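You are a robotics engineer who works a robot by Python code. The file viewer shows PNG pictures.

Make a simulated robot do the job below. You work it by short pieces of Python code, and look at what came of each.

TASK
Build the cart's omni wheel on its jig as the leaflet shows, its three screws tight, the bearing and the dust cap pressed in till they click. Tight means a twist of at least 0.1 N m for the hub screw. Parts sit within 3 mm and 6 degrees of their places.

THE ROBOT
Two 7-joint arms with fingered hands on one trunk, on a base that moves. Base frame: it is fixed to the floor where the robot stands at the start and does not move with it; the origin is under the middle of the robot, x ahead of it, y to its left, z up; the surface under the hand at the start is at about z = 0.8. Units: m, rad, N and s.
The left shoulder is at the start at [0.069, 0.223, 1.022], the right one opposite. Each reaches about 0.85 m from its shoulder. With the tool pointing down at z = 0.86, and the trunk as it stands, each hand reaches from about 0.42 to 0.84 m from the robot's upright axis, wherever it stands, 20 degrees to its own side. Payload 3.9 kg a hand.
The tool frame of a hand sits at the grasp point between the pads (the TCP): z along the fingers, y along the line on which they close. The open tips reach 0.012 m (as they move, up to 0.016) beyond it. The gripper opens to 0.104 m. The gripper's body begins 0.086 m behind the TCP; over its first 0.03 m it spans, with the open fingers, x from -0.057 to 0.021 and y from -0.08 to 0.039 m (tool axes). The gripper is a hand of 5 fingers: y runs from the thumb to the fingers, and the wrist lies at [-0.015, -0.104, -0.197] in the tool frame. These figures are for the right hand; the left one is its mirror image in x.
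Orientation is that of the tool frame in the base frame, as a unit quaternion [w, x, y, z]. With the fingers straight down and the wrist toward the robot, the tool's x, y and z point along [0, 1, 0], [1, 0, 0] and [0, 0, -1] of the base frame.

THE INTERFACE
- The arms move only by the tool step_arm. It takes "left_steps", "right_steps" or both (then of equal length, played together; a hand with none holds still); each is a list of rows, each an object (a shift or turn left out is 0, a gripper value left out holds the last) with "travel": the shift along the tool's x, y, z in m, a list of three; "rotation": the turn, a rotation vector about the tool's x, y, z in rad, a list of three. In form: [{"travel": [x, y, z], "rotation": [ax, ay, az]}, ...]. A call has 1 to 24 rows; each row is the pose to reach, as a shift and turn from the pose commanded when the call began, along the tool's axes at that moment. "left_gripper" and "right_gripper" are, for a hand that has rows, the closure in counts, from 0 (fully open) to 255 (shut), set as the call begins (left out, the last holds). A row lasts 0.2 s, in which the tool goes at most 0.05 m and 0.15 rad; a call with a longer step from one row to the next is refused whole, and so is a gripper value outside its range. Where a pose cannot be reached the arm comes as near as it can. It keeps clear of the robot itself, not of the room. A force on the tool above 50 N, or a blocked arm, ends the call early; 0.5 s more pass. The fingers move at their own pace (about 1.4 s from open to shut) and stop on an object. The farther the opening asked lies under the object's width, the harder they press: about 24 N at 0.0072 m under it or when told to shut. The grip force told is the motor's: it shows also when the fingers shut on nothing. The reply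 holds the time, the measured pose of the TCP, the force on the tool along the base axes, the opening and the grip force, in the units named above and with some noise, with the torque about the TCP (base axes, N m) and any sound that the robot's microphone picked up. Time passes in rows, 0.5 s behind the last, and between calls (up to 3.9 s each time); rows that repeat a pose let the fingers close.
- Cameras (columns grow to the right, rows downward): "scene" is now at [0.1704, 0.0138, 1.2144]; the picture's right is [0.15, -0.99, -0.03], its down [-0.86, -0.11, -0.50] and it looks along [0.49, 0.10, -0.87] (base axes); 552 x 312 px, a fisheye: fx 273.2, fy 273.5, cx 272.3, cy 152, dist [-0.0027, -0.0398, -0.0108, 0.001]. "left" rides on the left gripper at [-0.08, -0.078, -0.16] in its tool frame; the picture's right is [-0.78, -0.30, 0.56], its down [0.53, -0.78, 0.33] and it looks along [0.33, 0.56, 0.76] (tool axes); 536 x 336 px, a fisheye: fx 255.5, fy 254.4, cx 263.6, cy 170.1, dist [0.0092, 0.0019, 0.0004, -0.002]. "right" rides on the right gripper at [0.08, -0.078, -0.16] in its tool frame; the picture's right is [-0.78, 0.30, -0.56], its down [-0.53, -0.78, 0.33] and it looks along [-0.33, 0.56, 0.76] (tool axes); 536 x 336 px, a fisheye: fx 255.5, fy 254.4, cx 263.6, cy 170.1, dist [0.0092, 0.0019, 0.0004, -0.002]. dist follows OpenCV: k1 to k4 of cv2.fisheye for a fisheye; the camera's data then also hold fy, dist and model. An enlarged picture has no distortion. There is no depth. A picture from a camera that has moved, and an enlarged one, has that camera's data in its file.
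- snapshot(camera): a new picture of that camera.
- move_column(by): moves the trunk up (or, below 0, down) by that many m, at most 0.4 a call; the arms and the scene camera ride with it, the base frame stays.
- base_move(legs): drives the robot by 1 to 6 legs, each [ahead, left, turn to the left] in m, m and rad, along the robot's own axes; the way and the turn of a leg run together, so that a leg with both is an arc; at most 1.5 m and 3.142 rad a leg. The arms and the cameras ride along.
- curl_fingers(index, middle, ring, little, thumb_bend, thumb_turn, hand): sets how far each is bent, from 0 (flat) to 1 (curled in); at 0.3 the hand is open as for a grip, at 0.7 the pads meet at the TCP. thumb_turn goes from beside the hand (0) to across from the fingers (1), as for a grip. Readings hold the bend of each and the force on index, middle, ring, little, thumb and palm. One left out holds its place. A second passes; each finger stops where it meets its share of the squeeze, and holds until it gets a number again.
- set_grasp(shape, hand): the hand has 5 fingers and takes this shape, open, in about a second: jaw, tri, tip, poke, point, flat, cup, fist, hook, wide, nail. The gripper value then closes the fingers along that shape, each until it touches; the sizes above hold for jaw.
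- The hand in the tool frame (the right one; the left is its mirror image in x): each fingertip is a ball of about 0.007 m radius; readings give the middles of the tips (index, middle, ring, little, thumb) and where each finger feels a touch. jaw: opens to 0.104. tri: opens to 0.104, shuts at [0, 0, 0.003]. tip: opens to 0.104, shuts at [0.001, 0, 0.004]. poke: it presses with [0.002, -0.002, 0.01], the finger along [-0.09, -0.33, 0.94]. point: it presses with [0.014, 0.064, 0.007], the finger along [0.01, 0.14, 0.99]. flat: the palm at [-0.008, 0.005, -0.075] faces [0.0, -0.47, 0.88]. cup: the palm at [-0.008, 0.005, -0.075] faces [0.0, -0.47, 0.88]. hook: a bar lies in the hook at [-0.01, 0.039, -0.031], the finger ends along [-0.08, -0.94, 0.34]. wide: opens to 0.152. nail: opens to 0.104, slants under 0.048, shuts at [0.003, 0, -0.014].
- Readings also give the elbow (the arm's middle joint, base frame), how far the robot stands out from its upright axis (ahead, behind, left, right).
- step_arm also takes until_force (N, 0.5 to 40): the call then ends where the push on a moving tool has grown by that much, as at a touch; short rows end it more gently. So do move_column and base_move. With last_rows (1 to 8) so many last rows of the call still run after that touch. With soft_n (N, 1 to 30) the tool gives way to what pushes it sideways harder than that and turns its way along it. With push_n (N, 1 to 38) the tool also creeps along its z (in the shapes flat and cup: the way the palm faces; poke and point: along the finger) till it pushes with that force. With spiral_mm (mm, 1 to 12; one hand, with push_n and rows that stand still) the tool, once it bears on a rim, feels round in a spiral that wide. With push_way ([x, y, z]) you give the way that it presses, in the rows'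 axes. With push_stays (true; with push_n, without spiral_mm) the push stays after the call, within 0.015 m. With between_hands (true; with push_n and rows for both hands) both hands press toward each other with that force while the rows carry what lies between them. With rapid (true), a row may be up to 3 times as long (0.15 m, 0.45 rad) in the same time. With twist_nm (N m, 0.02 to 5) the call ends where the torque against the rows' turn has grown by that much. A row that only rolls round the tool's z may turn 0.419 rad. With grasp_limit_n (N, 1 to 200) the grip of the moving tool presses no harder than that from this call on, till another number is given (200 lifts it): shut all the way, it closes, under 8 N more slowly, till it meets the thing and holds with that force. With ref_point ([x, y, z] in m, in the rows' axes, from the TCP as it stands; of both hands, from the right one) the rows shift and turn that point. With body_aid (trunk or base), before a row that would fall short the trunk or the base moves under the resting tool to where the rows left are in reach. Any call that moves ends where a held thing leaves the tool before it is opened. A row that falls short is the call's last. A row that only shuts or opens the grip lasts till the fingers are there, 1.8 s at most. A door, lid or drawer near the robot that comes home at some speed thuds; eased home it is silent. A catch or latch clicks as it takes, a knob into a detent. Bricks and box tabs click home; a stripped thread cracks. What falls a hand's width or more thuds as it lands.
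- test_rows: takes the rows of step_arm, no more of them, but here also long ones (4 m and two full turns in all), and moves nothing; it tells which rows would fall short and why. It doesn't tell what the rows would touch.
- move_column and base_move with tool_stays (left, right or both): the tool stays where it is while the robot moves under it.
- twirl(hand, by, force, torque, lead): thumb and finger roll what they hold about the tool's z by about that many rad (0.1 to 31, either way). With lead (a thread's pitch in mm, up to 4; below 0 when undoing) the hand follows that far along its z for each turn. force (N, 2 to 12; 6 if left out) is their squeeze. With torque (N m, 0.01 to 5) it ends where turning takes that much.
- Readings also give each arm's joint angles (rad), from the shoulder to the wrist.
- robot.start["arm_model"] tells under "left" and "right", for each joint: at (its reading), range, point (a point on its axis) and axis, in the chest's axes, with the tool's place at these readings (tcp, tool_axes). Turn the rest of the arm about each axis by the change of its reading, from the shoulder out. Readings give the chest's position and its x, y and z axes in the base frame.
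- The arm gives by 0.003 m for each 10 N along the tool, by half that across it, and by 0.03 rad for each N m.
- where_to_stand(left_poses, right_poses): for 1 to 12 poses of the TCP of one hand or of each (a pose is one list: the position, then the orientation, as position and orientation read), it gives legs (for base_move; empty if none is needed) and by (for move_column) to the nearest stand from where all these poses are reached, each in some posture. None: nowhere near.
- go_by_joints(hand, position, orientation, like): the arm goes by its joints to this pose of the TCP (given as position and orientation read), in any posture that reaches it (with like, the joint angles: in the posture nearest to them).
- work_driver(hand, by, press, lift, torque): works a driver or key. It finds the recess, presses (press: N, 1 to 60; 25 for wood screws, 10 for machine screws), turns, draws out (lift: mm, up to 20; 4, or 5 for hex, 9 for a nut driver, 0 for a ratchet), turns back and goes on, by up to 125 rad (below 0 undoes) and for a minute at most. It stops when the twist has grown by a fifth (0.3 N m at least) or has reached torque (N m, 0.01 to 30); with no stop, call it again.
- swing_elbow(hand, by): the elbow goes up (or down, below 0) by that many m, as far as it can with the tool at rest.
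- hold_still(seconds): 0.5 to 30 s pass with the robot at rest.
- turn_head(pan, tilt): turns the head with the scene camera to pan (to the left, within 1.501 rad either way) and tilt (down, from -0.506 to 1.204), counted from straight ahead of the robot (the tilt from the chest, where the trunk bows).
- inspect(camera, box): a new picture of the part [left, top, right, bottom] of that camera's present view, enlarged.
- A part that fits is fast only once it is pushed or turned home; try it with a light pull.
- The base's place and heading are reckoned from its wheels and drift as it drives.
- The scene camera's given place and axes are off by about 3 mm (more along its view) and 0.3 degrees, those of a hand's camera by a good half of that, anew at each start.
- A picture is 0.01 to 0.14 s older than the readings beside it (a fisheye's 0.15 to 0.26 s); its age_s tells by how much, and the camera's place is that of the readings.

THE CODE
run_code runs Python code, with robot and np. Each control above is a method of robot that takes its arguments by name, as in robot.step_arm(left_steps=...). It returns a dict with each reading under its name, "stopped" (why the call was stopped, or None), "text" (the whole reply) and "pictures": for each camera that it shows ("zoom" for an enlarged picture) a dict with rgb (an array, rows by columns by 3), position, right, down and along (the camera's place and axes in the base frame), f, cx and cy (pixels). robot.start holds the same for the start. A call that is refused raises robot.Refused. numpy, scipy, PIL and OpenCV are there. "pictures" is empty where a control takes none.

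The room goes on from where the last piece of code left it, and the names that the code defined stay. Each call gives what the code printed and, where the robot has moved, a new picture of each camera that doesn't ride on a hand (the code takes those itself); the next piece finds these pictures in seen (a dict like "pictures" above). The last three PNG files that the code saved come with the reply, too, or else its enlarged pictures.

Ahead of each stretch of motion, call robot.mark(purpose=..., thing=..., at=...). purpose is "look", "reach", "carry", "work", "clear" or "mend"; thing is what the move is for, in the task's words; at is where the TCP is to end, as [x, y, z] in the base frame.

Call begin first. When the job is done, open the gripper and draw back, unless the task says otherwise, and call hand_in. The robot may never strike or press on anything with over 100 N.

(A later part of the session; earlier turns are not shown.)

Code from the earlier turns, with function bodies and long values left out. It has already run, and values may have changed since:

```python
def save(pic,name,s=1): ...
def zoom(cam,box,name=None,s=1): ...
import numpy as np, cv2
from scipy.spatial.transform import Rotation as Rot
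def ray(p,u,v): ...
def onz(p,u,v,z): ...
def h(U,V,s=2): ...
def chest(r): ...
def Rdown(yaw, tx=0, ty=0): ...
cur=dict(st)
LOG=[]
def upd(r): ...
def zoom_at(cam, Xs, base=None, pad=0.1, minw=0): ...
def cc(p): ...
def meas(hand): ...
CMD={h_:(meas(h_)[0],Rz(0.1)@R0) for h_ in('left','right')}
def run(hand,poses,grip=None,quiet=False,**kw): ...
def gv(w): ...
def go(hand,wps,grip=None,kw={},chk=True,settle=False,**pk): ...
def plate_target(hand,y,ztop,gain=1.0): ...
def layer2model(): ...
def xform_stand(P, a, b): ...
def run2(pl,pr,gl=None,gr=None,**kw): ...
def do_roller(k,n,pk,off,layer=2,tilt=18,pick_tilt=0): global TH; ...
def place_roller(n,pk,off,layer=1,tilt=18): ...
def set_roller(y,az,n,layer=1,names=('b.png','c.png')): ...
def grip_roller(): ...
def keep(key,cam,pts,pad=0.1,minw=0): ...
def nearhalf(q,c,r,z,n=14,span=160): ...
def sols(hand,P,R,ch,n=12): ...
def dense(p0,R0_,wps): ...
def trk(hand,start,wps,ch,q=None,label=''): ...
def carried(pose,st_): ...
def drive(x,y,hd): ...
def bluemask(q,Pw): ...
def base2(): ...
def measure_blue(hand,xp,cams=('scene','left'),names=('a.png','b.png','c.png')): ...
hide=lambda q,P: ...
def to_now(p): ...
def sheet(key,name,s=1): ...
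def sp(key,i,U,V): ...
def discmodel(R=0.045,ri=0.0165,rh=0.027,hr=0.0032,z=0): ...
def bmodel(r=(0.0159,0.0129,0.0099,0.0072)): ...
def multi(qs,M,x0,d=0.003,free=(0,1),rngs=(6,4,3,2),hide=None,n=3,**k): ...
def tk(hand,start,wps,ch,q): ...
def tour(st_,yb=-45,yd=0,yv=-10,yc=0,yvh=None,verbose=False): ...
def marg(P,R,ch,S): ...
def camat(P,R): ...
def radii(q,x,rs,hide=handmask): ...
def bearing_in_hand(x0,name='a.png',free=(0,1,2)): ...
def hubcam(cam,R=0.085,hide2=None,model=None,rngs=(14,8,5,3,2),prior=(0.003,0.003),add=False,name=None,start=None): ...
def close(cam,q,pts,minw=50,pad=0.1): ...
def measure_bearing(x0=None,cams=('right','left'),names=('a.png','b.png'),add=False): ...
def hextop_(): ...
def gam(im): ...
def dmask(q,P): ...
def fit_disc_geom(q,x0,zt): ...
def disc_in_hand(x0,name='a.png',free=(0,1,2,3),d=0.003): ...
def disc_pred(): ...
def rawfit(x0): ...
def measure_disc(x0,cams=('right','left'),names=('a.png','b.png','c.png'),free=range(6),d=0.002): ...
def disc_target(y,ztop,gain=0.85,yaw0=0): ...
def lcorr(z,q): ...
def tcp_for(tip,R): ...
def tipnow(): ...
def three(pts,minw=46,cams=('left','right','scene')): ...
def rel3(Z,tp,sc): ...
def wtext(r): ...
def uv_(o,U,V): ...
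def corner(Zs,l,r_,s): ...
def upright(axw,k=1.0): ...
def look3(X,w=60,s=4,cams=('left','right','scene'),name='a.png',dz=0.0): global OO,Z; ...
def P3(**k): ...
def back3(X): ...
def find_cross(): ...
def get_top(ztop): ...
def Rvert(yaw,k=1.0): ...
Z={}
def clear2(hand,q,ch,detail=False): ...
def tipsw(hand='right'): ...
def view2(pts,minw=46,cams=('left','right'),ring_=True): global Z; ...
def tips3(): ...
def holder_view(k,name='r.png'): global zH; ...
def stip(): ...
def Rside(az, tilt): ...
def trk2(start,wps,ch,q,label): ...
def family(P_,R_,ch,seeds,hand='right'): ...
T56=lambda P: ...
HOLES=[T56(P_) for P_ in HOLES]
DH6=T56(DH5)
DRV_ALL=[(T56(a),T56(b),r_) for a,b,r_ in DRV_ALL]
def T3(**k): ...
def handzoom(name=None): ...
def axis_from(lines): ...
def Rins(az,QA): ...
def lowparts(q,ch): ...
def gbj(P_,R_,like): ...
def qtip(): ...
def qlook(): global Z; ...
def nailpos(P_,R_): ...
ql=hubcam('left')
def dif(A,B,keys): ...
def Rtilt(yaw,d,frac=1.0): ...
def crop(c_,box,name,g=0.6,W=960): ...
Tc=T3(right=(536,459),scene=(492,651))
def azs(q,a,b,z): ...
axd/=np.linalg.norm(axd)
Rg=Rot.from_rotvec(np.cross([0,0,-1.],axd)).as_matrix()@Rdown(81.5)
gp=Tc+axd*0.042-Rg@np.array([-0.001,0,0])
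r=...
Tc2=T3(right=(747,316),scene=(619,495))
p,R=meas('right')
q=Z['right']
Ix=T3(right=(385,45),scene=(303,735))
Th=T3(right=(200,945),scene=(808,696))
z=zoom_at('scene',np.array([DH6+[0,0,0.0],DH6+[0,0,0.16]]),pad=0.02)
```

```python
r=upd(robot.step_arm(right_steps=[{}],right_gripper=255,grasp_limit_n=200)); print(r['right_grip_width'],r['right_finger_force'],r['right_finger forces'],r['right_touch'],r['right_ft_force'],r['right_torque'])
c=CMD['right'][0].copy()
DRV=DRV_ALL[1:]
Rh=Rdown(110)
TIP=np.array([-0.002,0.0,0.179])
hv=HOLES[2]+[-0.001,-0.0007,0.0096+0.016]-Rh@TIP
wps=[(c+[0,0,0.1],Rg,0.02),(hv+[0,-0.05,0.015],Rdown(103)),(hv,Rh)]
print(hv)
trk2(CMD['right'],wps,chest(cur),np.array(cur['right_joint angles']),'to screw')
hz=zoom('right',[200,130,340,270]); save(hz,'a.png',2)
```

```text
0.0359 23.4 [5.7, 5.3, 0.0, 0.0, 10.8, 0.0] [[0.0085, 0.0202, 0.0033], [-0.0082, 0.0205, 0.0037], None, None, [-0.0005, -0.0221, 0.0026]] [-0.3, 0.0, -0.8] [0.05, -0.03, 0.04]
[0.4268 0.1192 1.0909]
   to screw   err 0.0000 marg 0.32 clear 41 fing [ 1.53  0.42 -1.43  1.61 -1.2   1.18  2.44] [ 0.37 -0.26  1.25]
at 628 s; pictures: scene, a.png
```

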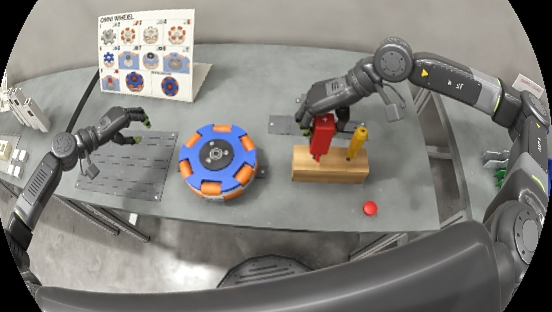

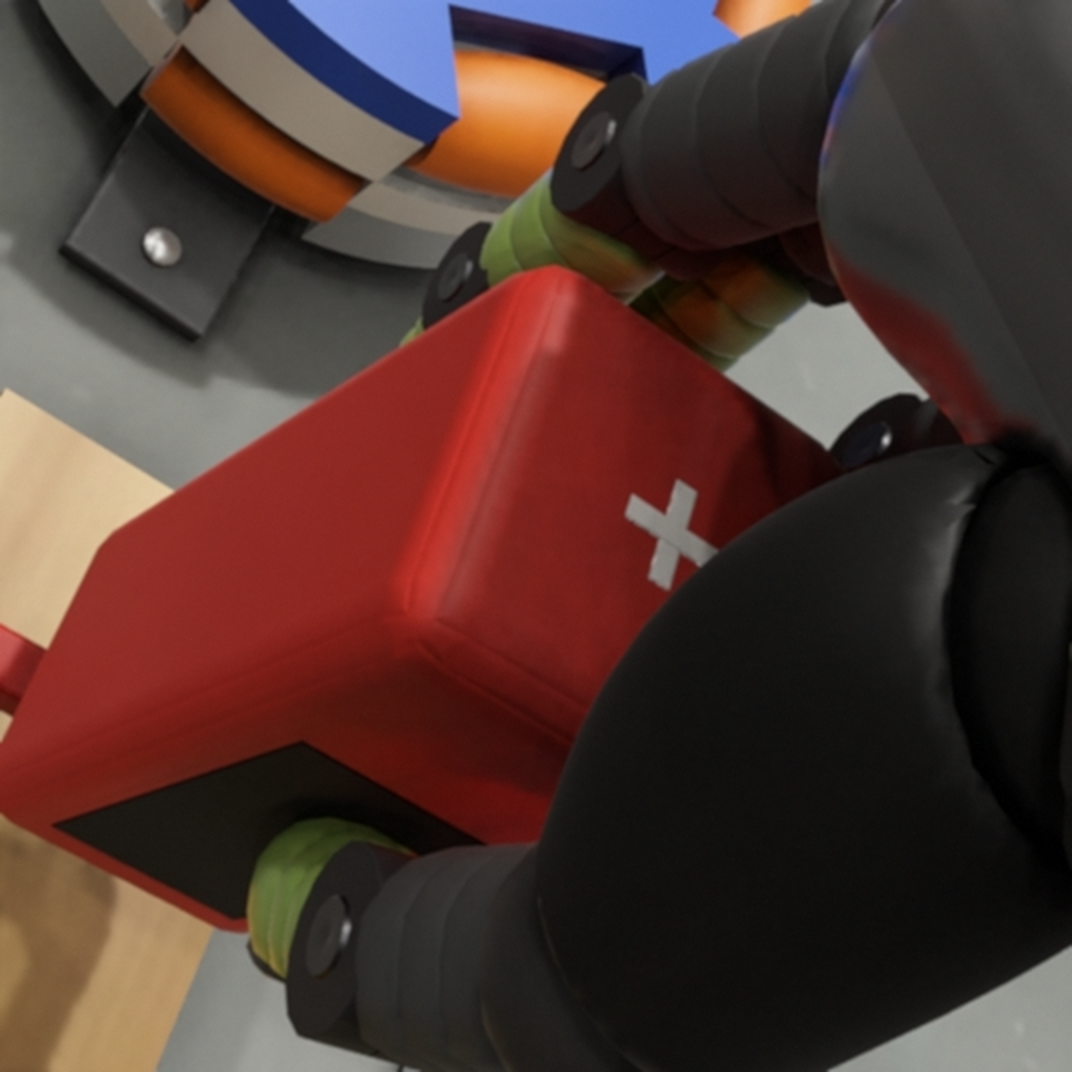

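```python
robot.mark(purpose='carry',thing='electric driver',at=[float(v) for v in hv])
r=go('right',wps,chk=False,settle=True,vmax=0.036,start_slow=0.008,end_slow=0.006,acc=0.009)
print(r['stopped'],r['right_finger forces'],r['right_touch'],r['right_joint angles'],r.get('heard'))
S2=HOLES[2]+[-0.001,-0.0007,0.0096]
view2(np.array([tipnow(),S2,tipnow()+[0,0,0.02]]),minw=40,cams=('left','scene','right'))
```

```text
right t 632.0 pos [0.4269 0.1195 1.0908] err [ 0.1  0.3 -0.1] [ 3. -6. -1.] F [0.6, 0.4, -4.2] w 0.0315 ff [12.0, 11.5, 0.0, 0.1, 23.5, 0.0] 
None [12.0, 11.5, 0.0, 0.1, 23.5, 0.0] [[0.009, 0.0193, 0.004], [-0.0093, 0.02, 0.0041], None, None, [0.0006, -0.0215, 0.0028]] [1.546, 0.428, -1.443, 1.632, -1.194, 1.168, 2.447] None
left [[477.0, 650.0], [567.0, 847.0], [388.0, 364.0]]
scene [[565.0, 598.0], [586.0, 656.0], [546.0, 528.0]]
right [[542.0, 512.0], [466.0, 531.0], [624.0, 483.0]]
at 632 s; pictures: scene, l.png, s.png, r.png
```

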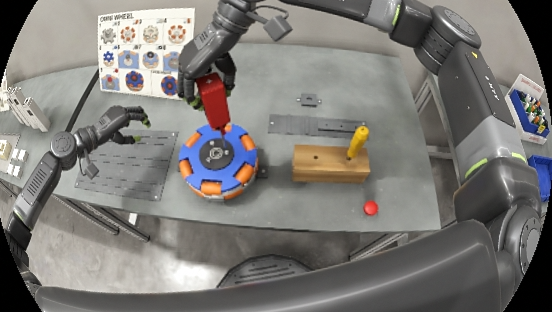

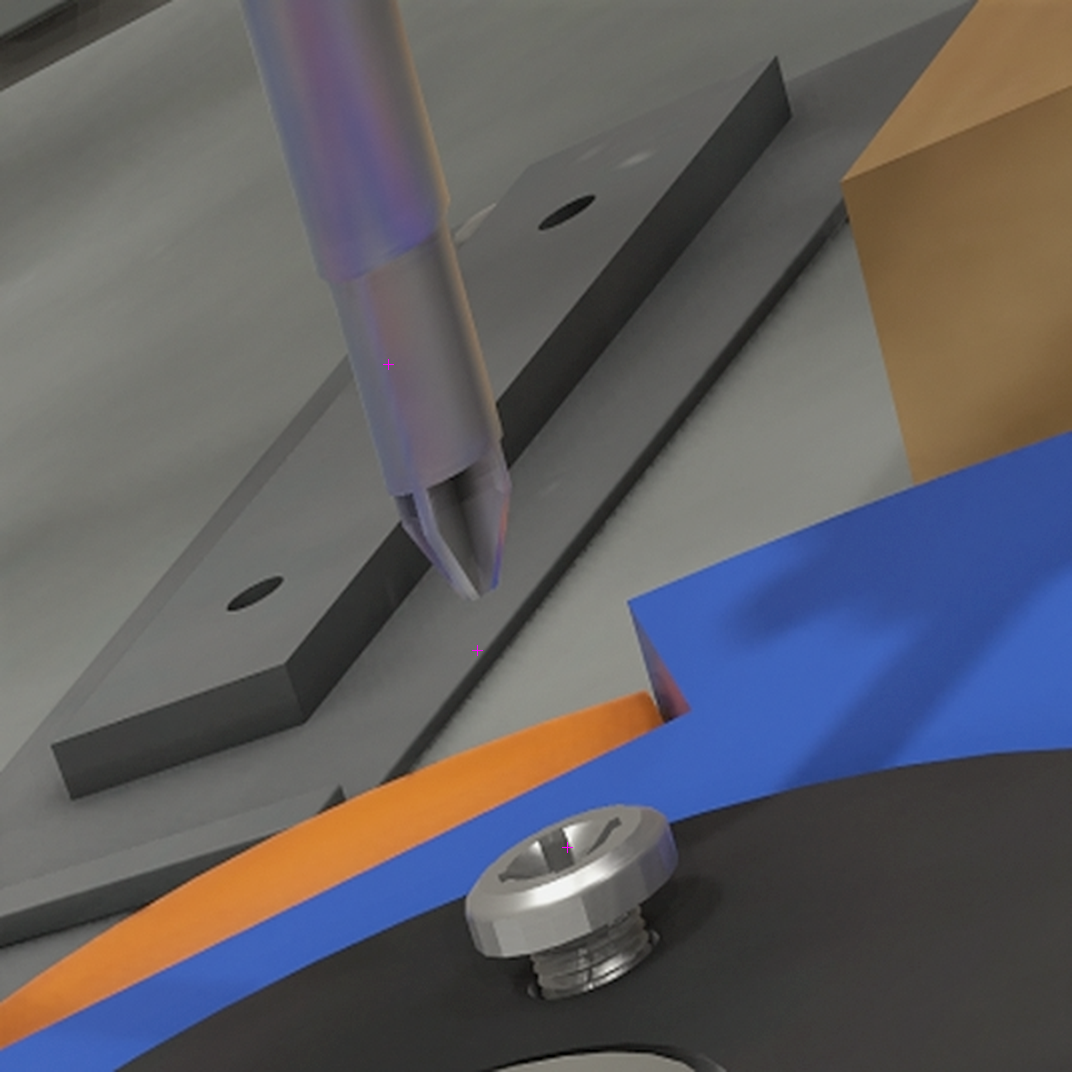

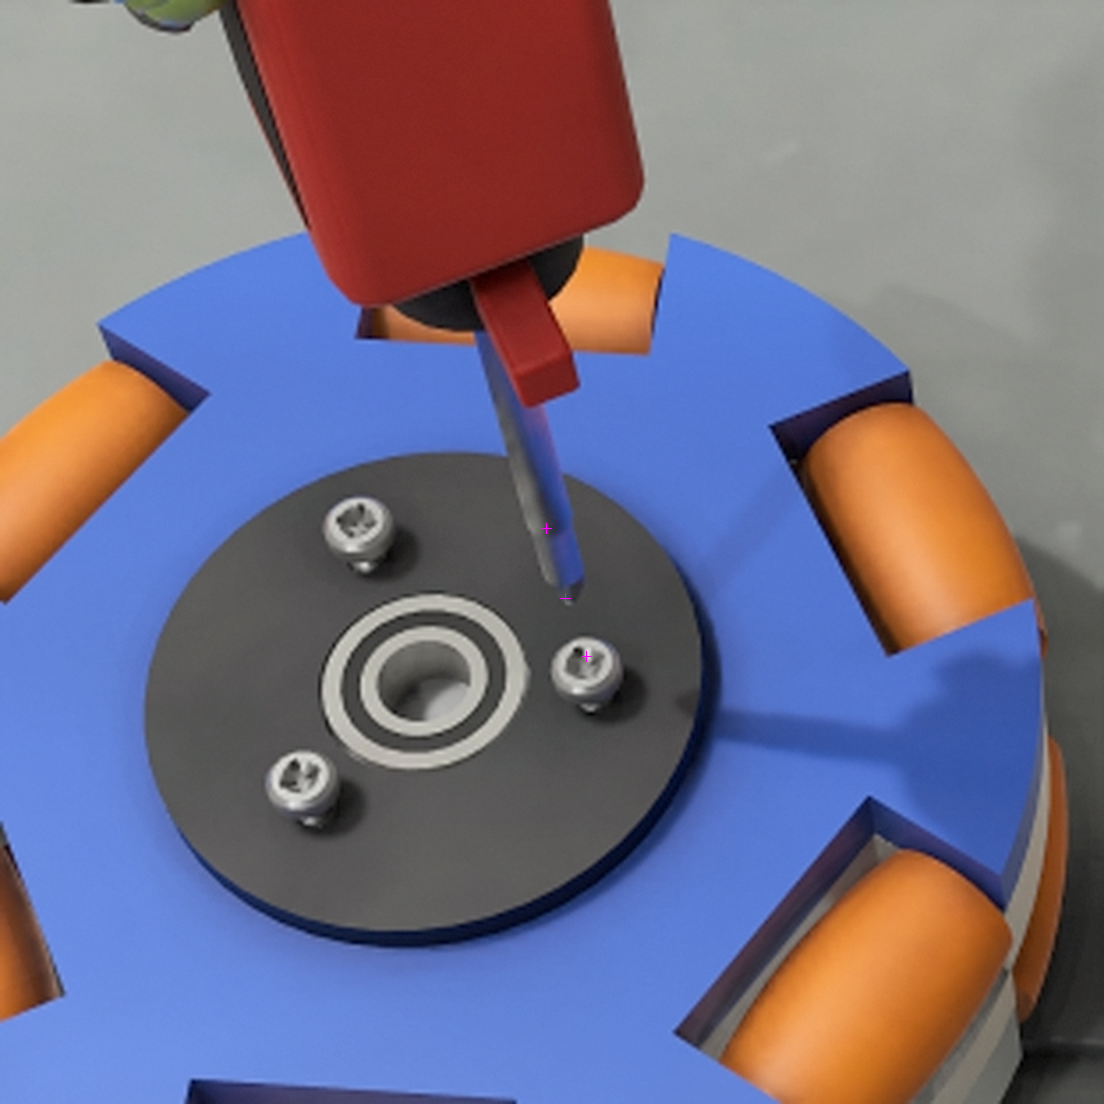

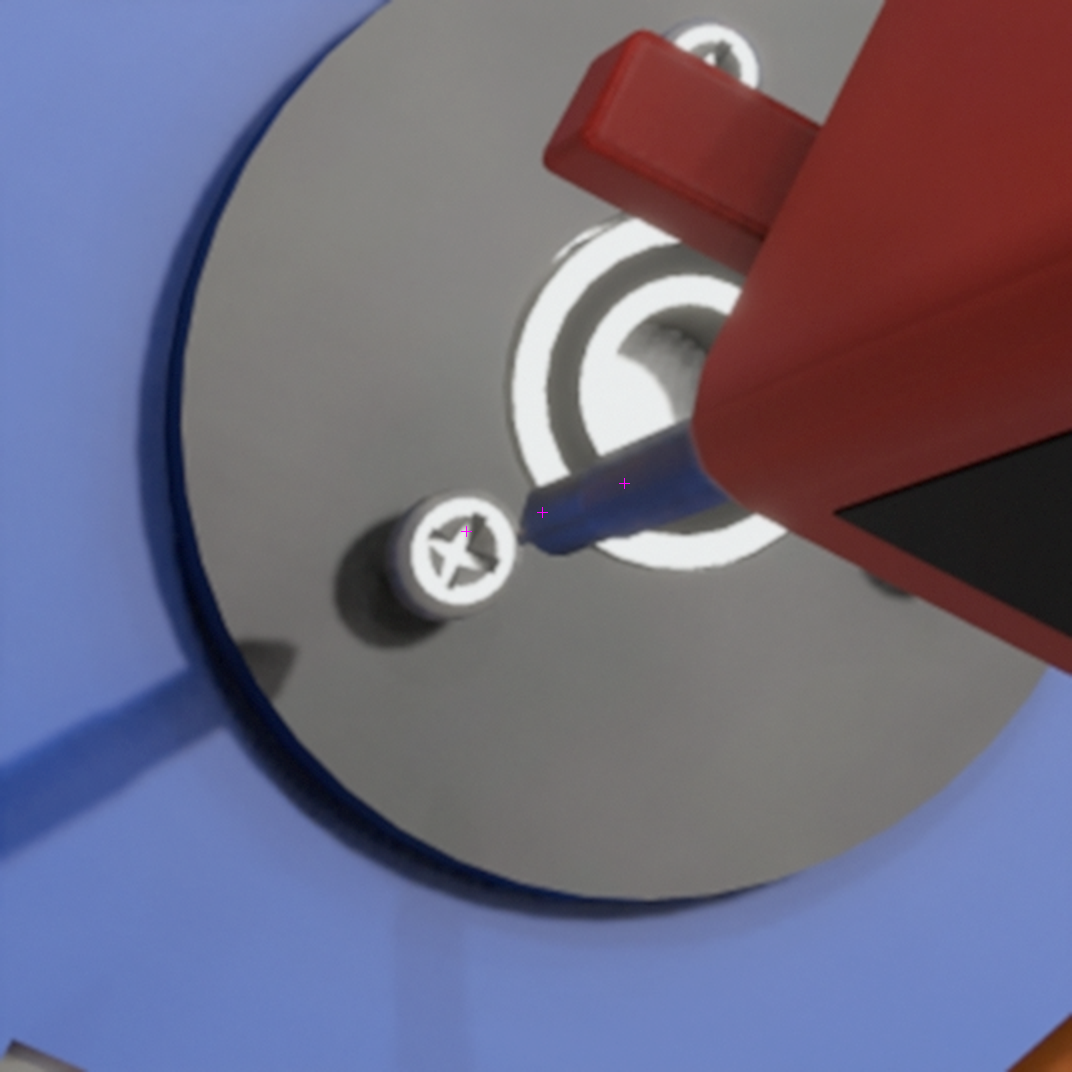

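```python
A=dict(left=(484,596),scene=(570,601),right=(526,538)); B=dict(left=(561,847),scene=(585,663),right=(463,550))
for ks in (('left','right','scene'),('left','right'),('left','scene')): print(ks,np.round(dif(A,B,ks)*1000,1))
Tp=T3(**A); Sc=T3(**B); p,R=meas('right'); print('tip tool',np.round(R.T@(Tp-p)*1000,1))
def plane_n(c_,a,b):
    n=np.cross(np.array(ray(Z[c_],*h(*a))).ravel(),np.array(ray(Z[c_],*h(*b))).ravel()); return n/np.linalg.norm(n)
ns=[plane_n('left',(484,596),(321,0)),plane_n('scene',(570,601),(496,340)),plane_n('right',(526,538),(712,460))]
u_,s_,vt=np.linalg.svd(np.array(ns)); ax=vt[-1]*-np.sign(vt[-1][2]); print('axis',np.round(ax,4),np.round(s_,3),'in tool',np.round(R.T@ax,4))
tp_,b_=get_top(-0.042); print(np.round(tp_*1000,1),b_)
```

```text
('left', 'right', 'scene') [ -0.2   0.6 -18.4]
('left', 'right') [ -0.3   1.  -18.4]
('left', 'scene') [ -0.1   0.3 -18.5]
[0.4292 0.1188 0.9136] [0.64 1.53 1.25]
[0.429  0.1194 0.8953] [0.57 1.28 0.95]
tip tool [ -0.9  -1.6 177.2]
axis [ 0.0242  0.0024 -0.9997] [1.387 1.038 0.002] in tool [-0.0173 -0.0069  0.9998]
[  1.3  -1.1 -42. ] (np.float64(13.489940903153709), np.float64(281.27308165777595), np.float64(265.5908904390644), np.int64(4874))
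at 632 s; pictures: 1882_zoom.png
```

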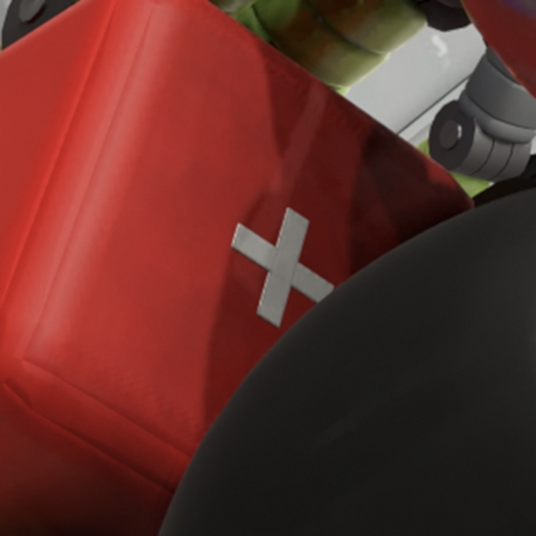

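```python
TIP=np.array([-0.0009,-0.0016,0.1772])
Rv=upright(np.array([0.019,0.001,-1.0]))@Rh
tipc=CMD['right'][0]+Rh@TIP
tg=tipc+[-0.0002,0.0005,-0.0165]-Rv@TIP
robot.mark(purpose='work',thing='first screw',at=[float(v) for v in tg])
r=go('right',[(tg,Rv)],chk=False,settle=True,vmax=0.007,start_slow=0.005,end_slow=0.003)
view2(np.array([Sc+[0,0,0.004],Sc]),minw=30,cams=('left','scene','right'))
```

```text
right t 633.3 pos [0.4294 0.1186 1.0738] err [-0.5 -1.3 -0.6] [ 2. -5. -1.] F [0.3, 0.2, -2.8] w 0.0315 ff [11.9, 11.5, 0.0, 0.1, 23.6, 0.0] 
left [[494.0, 560.0], [515.0, 626.0]]
scene [[567.0, 580.0], [571.0, 593.0]]
right [[540.0, 511.0], [525.0, 518.0]]
at 633 s; pictures: scene, l.png, s.png, r.png
```

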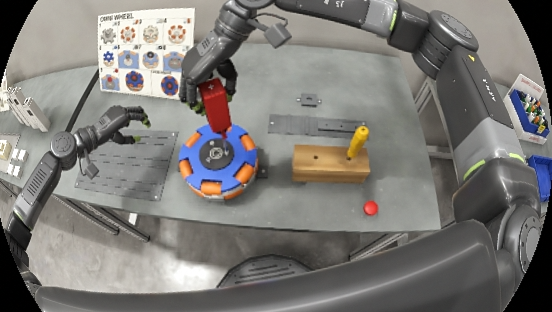

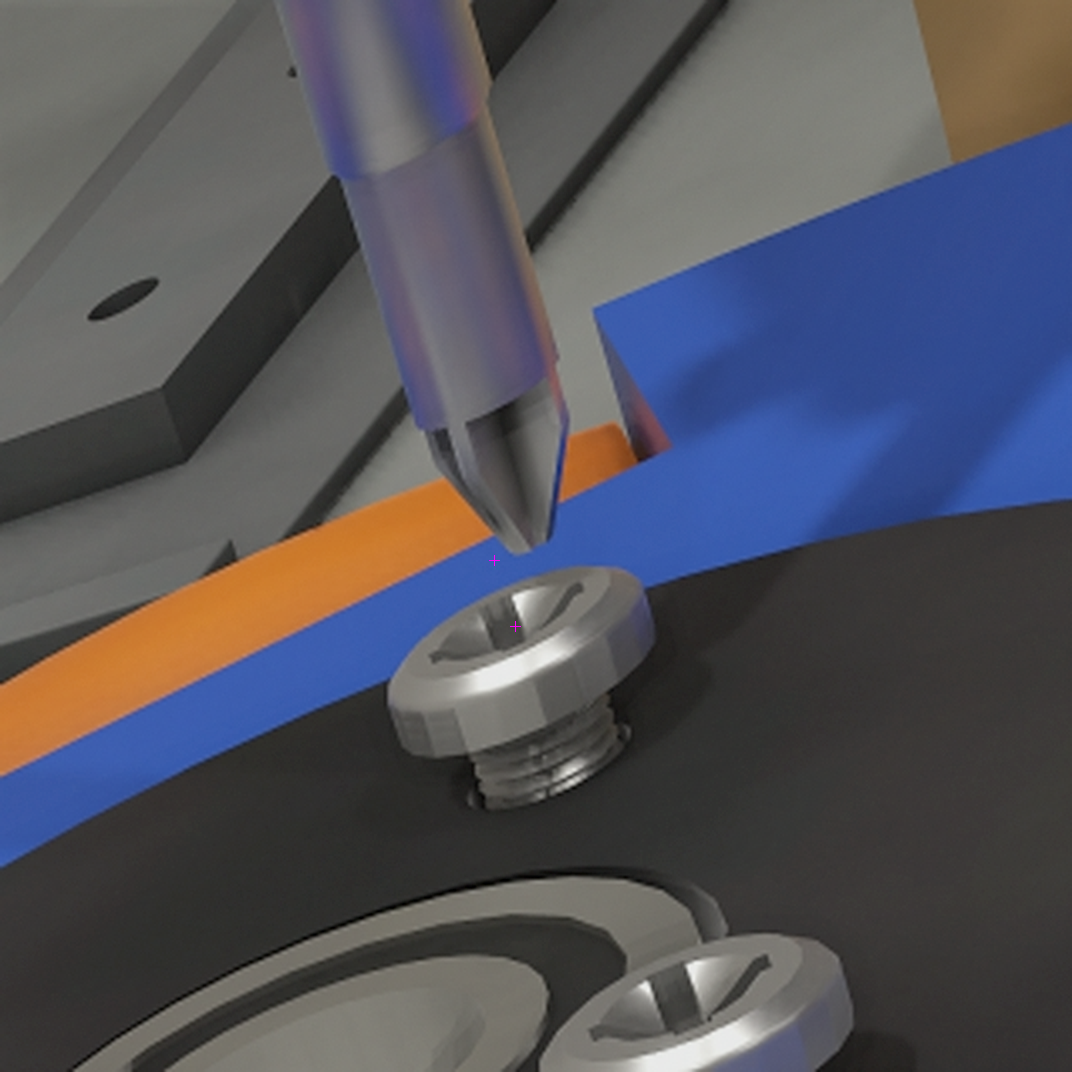

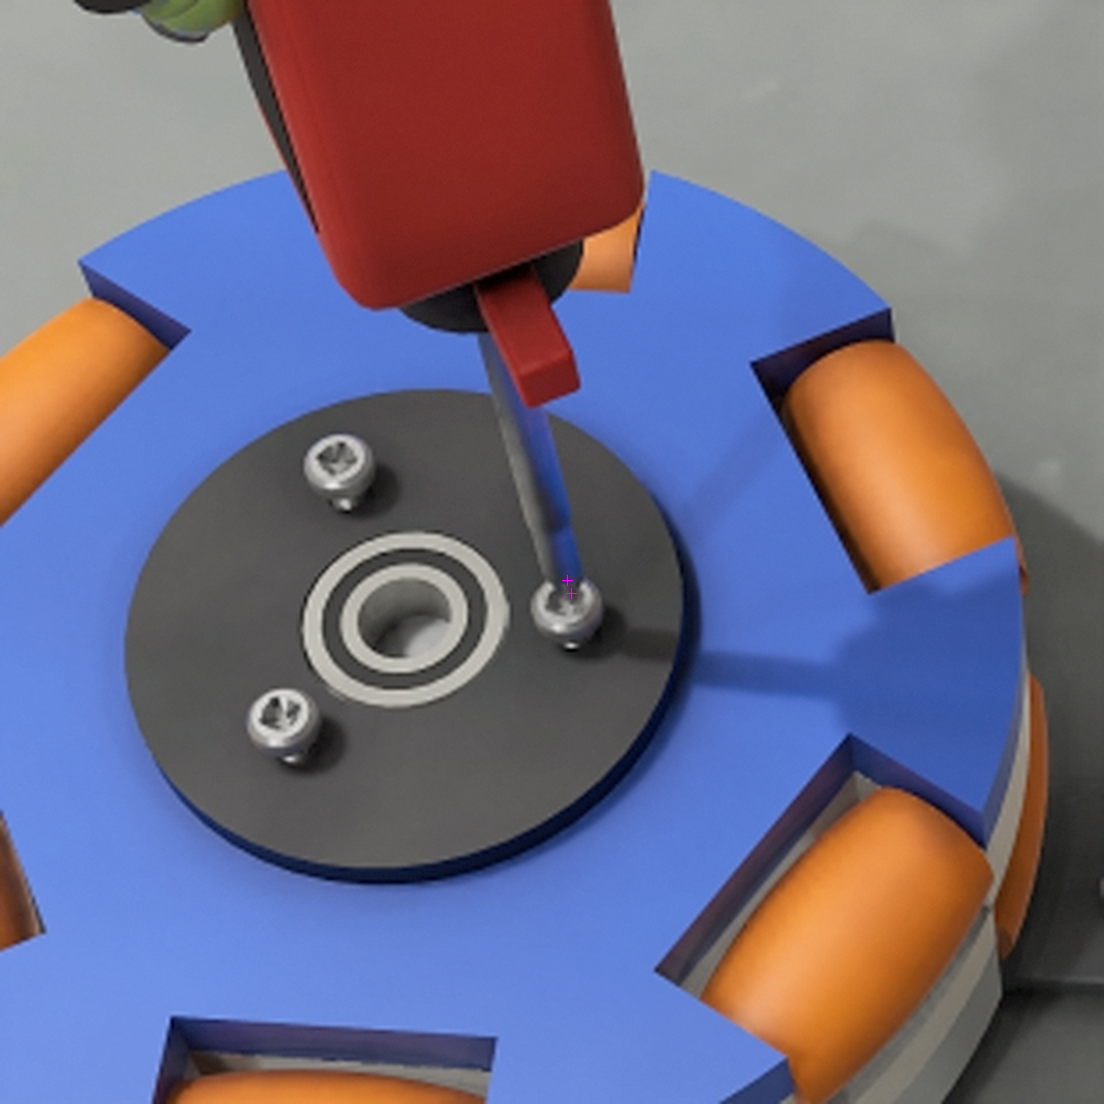

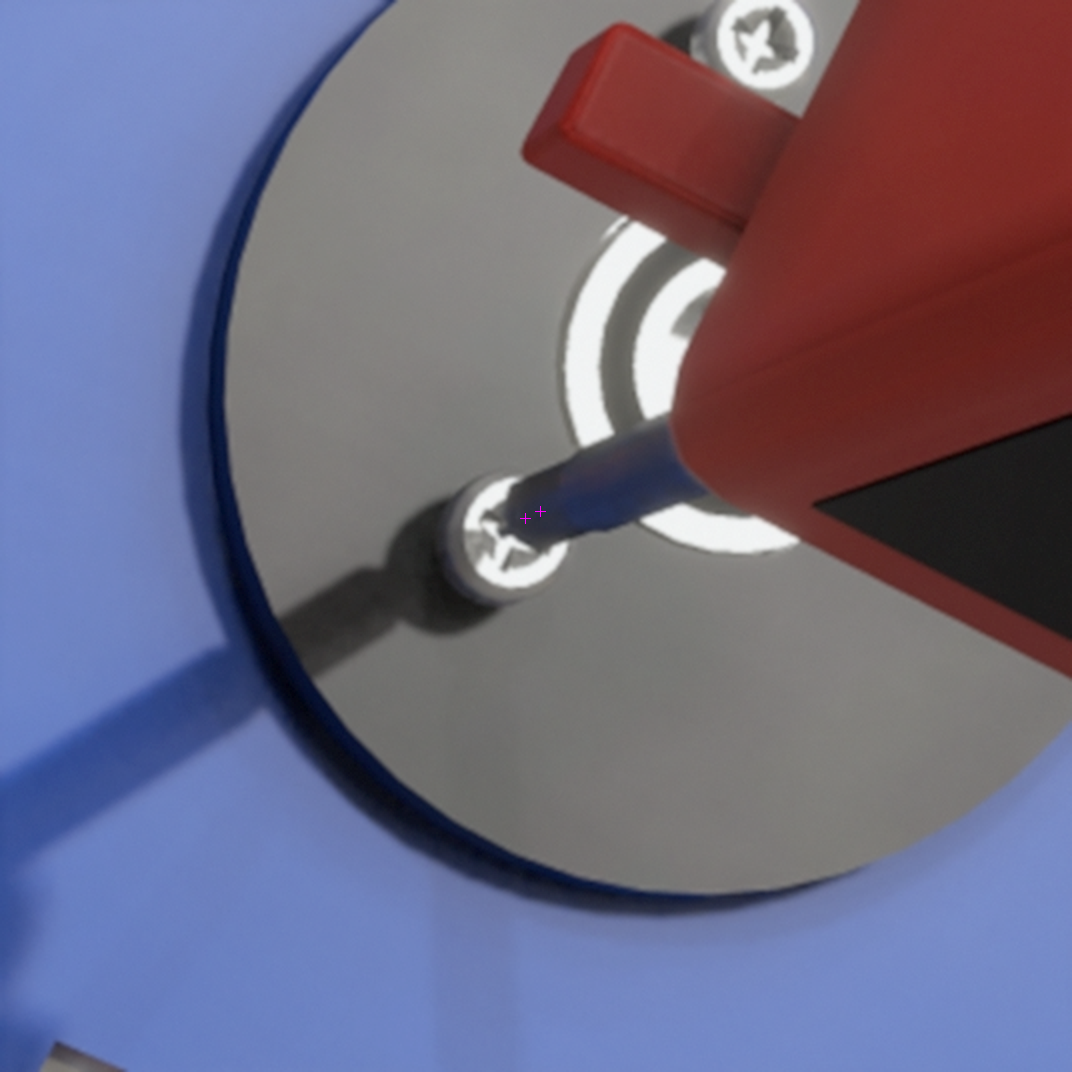

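```python
A=dict(left=(531,548),scene=(569,601),right=(505,529)); B=dict(left=(507,623),scene=(565,601),right=(516,534))
for ks in (('left','right','scene'),('left','right'),('left','scene')): print(ks,np.round(dif(A,B,ks)*1000,1))
ns=[plane_n('left',(531,548),(371,0)),plane_n('scene',(569,601),(498,340)),plane_n('right',(505,529),(690,452))]
u_,s_,vt=np.linalg.svd(np.array(ns)); ax=vt[-1]*-np.sign(vt[-1][2]); print('axis',np.round(ax,4),np.round(s_,3))
Tp=T3(**A); p,R=meas('right'); print('tip tool',np.round(R.T@(Tp-p)*1000,1)); print(np.round(get_top(-0.042)[0]*1000,1))
crop('scene',(500,540,620,660),'zs.png',g=0.9); crop('right',(420,440,620,640),'zr.png',g=1.0)
```

```text
('left', 'right', 'scene') [ 1.5  1.1 -2.9]
('left', 'right') [ 1.4  1.3 -3.1]
('left', 'scene') [ 1.7  1.  -3.1]
axis [ 0.006   0.0052 -1.    ] [1.384 1.042 0.001]
[0.4275 0.1181 0.8978] [0.86 1.8  1.35]
tip tool [ -0.4  -0.9 176. ]
[  2.4  -1.1 -42. ]
at 633 s; pictures: zs.png, zr.png
```

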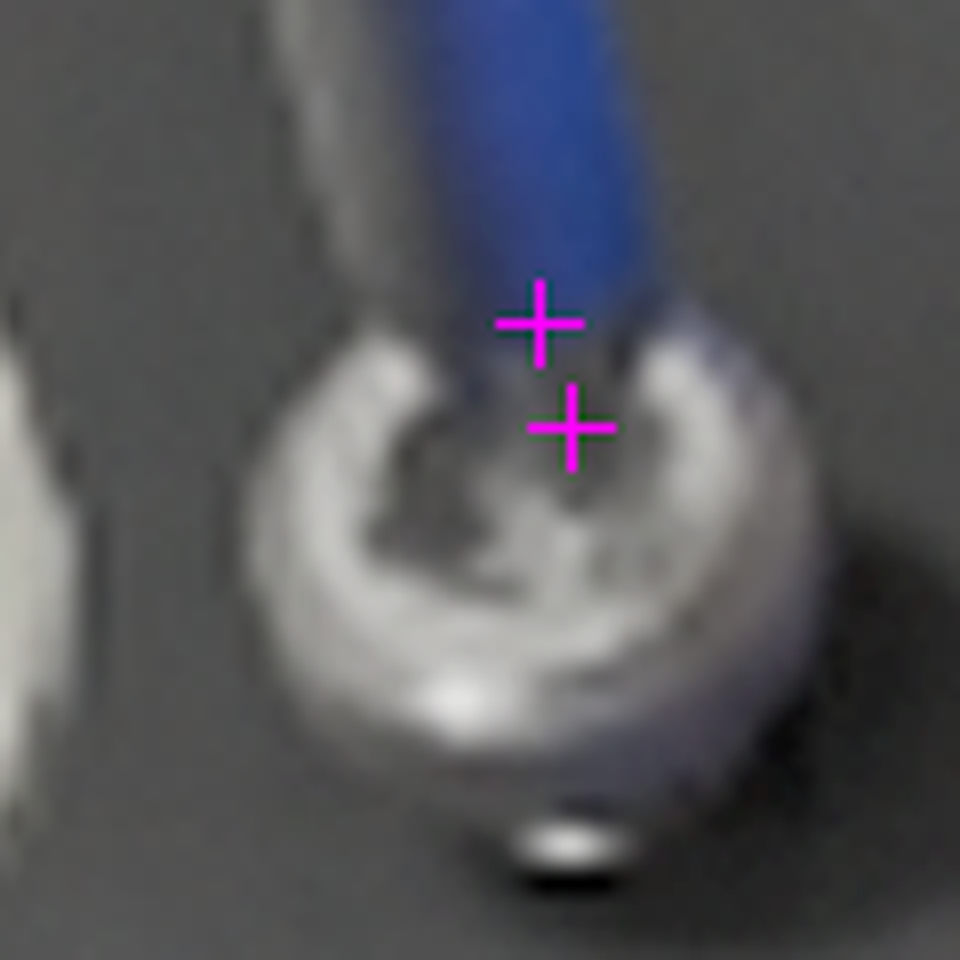

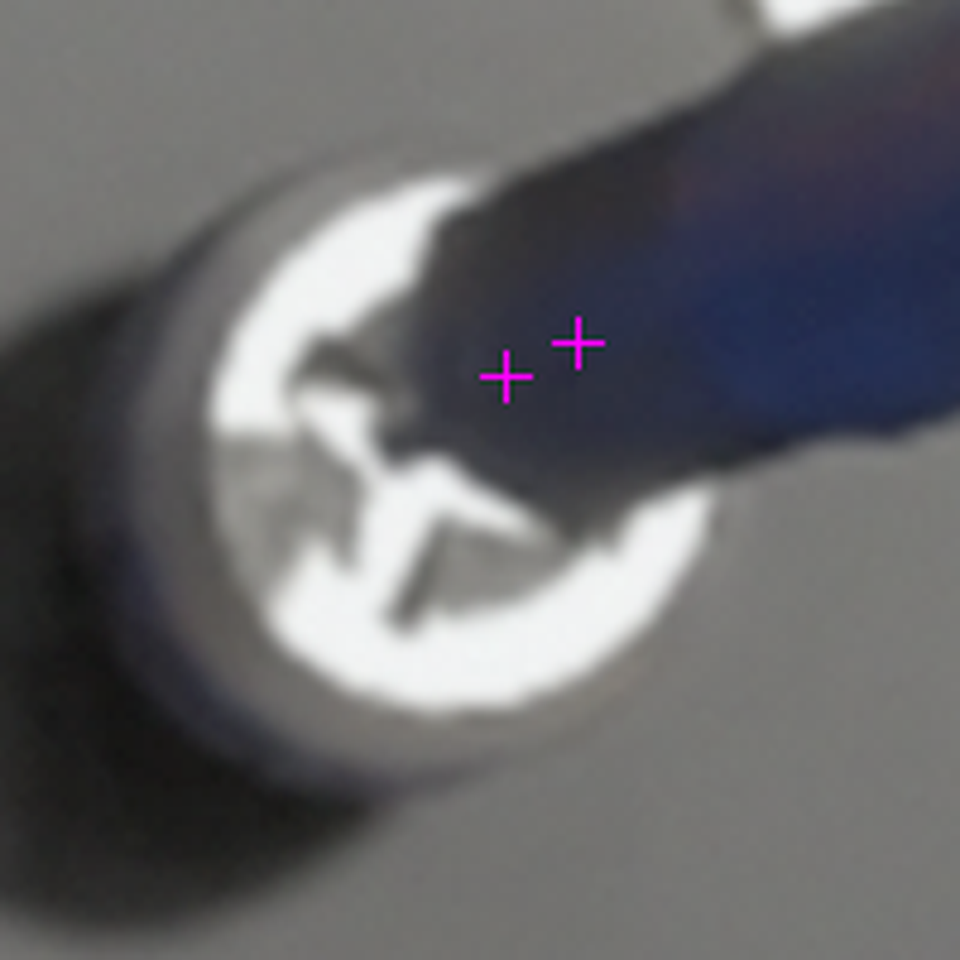

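```python
c=CMD['right'][0].copy()
ps=[(c+[0.0012,0.0009,-0.0008],Rv),(c+[0.0016,0.0012,-0.002],Rv),(c+[0.0016,0.0012,-0.0035],Rv),(c+[0.0016,0.0012,-0.004],Rv),(c+[0.0016,0.0012,-0.004],Rv)]
r=run('right',ps,until_force=2)
print(r['stopped'],r['right_ft_force'],r.get('heard'))
view2(np.array([Sc+[0,0,0.004],Sc]),minw=30,cams=('left','right'))
```

```text
right t 634.5 pos [0.4316 0.1203 1.069 ] err [ 0.1 -0.8 -1.4] [ 4. -2. -1.] F [-0.3, -0.1, -2.9] w 0.0315 ff [11.9, 11.6, 0.0, 0.0, 23.5, 0.0] 
None [-0.3, -0.1, -2.9] None
left [[494.0, 560.0], [515.0, 625.0]]
right [[543.0, 515.0], [528.0, 521.0]]
at 635 s; pictures: scene, l.png, r.png
```

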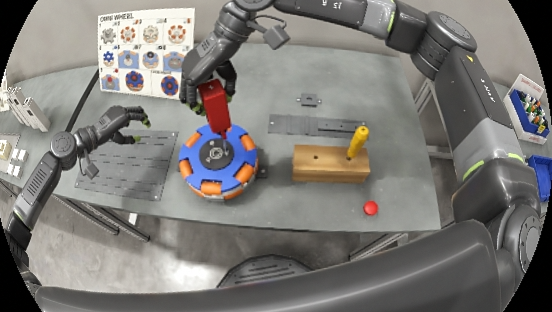

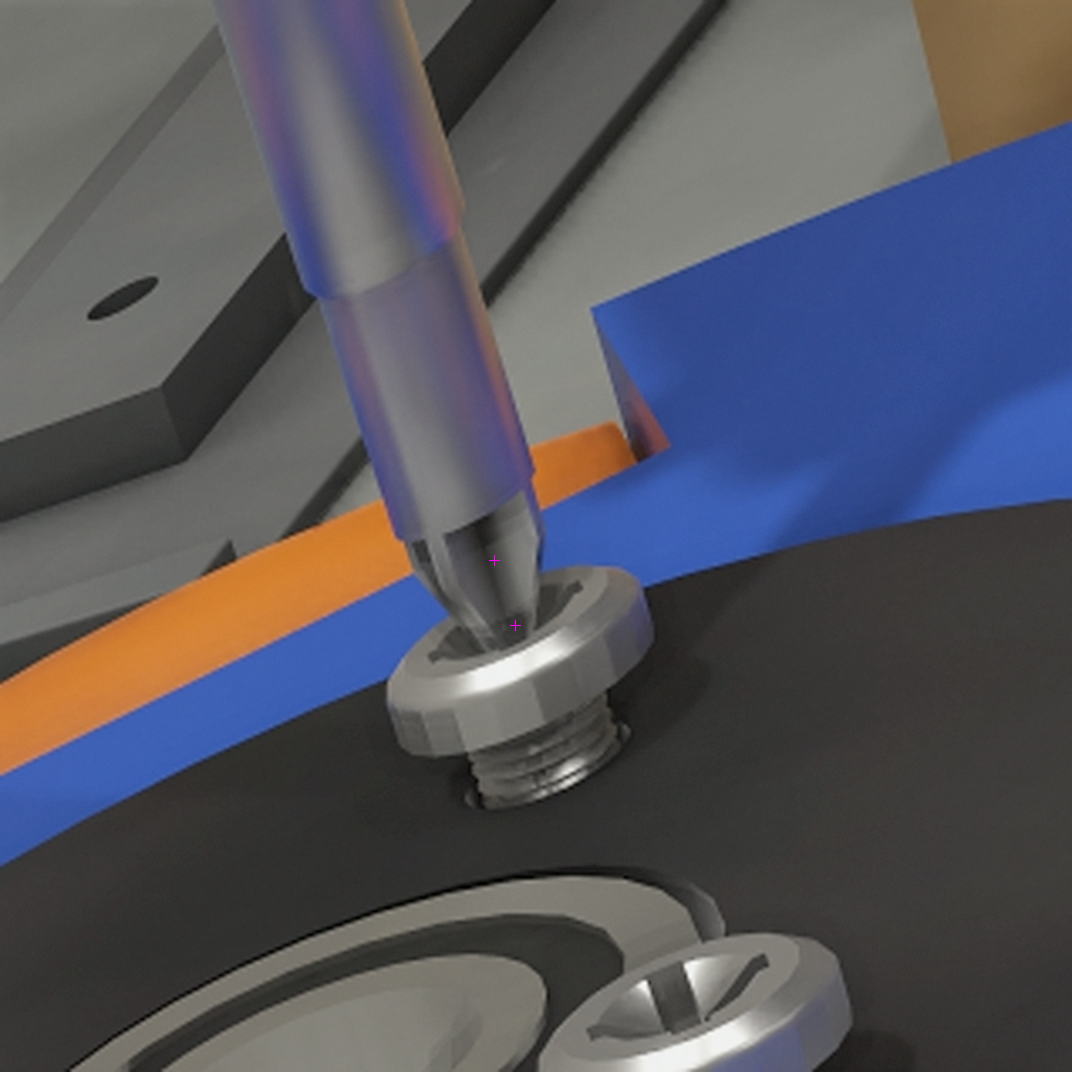

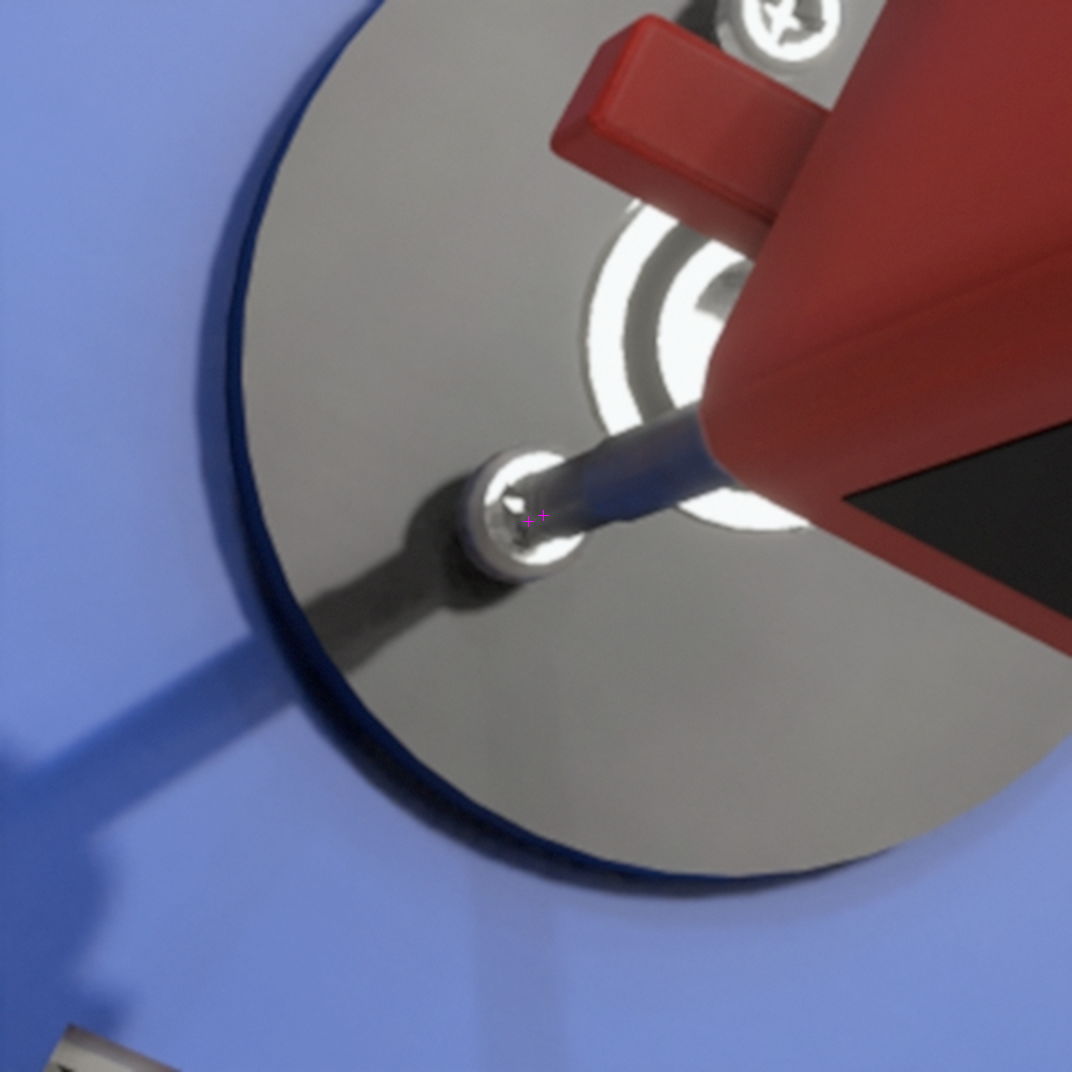

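```python
way=[float(v) for v in Rv.T@np.array([0,0,-1.])]
z0=meas('right')[0][2]
r=upd(robot.step_arm(right_steps=[{}]*10,push_n=10,push_way=way)); wtext(r)
print('sank',z0-r['right_position'][2])
view2(np.array([Sc+[0,0,0.004],Sc]),minw=30,cams=('left','right'))
```

```text
stopped: None
clock: 636.7
right_position: [0.4313, 0.1216, 1.0671]
right_orientation: [-0.007, -0.172, 0.985, 0.003]
right_ft_force: [-0.7, -0.5, 6.3]
right_mean force: [-0.22, -0.21, 5.59]
right_torque: [-0.04, 0.0, 0.01]
right_grip_width: 0.0316
right_finger_force: 24.0
right_bend: [0.57, 0.57, 1.0, 1.0, 0.55, 1.0]
right_finger forces: [12.2, 12.4, 0.0, 0.0, 24.9, 0.0]
right_fingertips: [[0.009, 0.0238, 0.0036], [-0.0091, 0.0244, 0.0038], [-0.0262, -0.004, -0.0652], [-0.0366, -0.0059, -0.0712], [-0.0004, -0.0273, 0.003]]
right_touch: [[0.0101, 0.0202, 0.0046], [-0.0098, 0.0199, 0.0046], -, -, [0.0002, -0.0218, 0.0025]]
right_joint angles: [1.503, 0.417, -1.459, 1.599, -1.201, 1.152, 2.409]
right joints allow a turn about the tool's z of: [0.349, -5.585]
sank 0.0019000000000000128
left [[495.0, 560.0], [515.0, 625.0]]
right [[551.0, 518.0], [536.0, 524.0]]
at 640 s; pictures: scene, l.png, r.png
```

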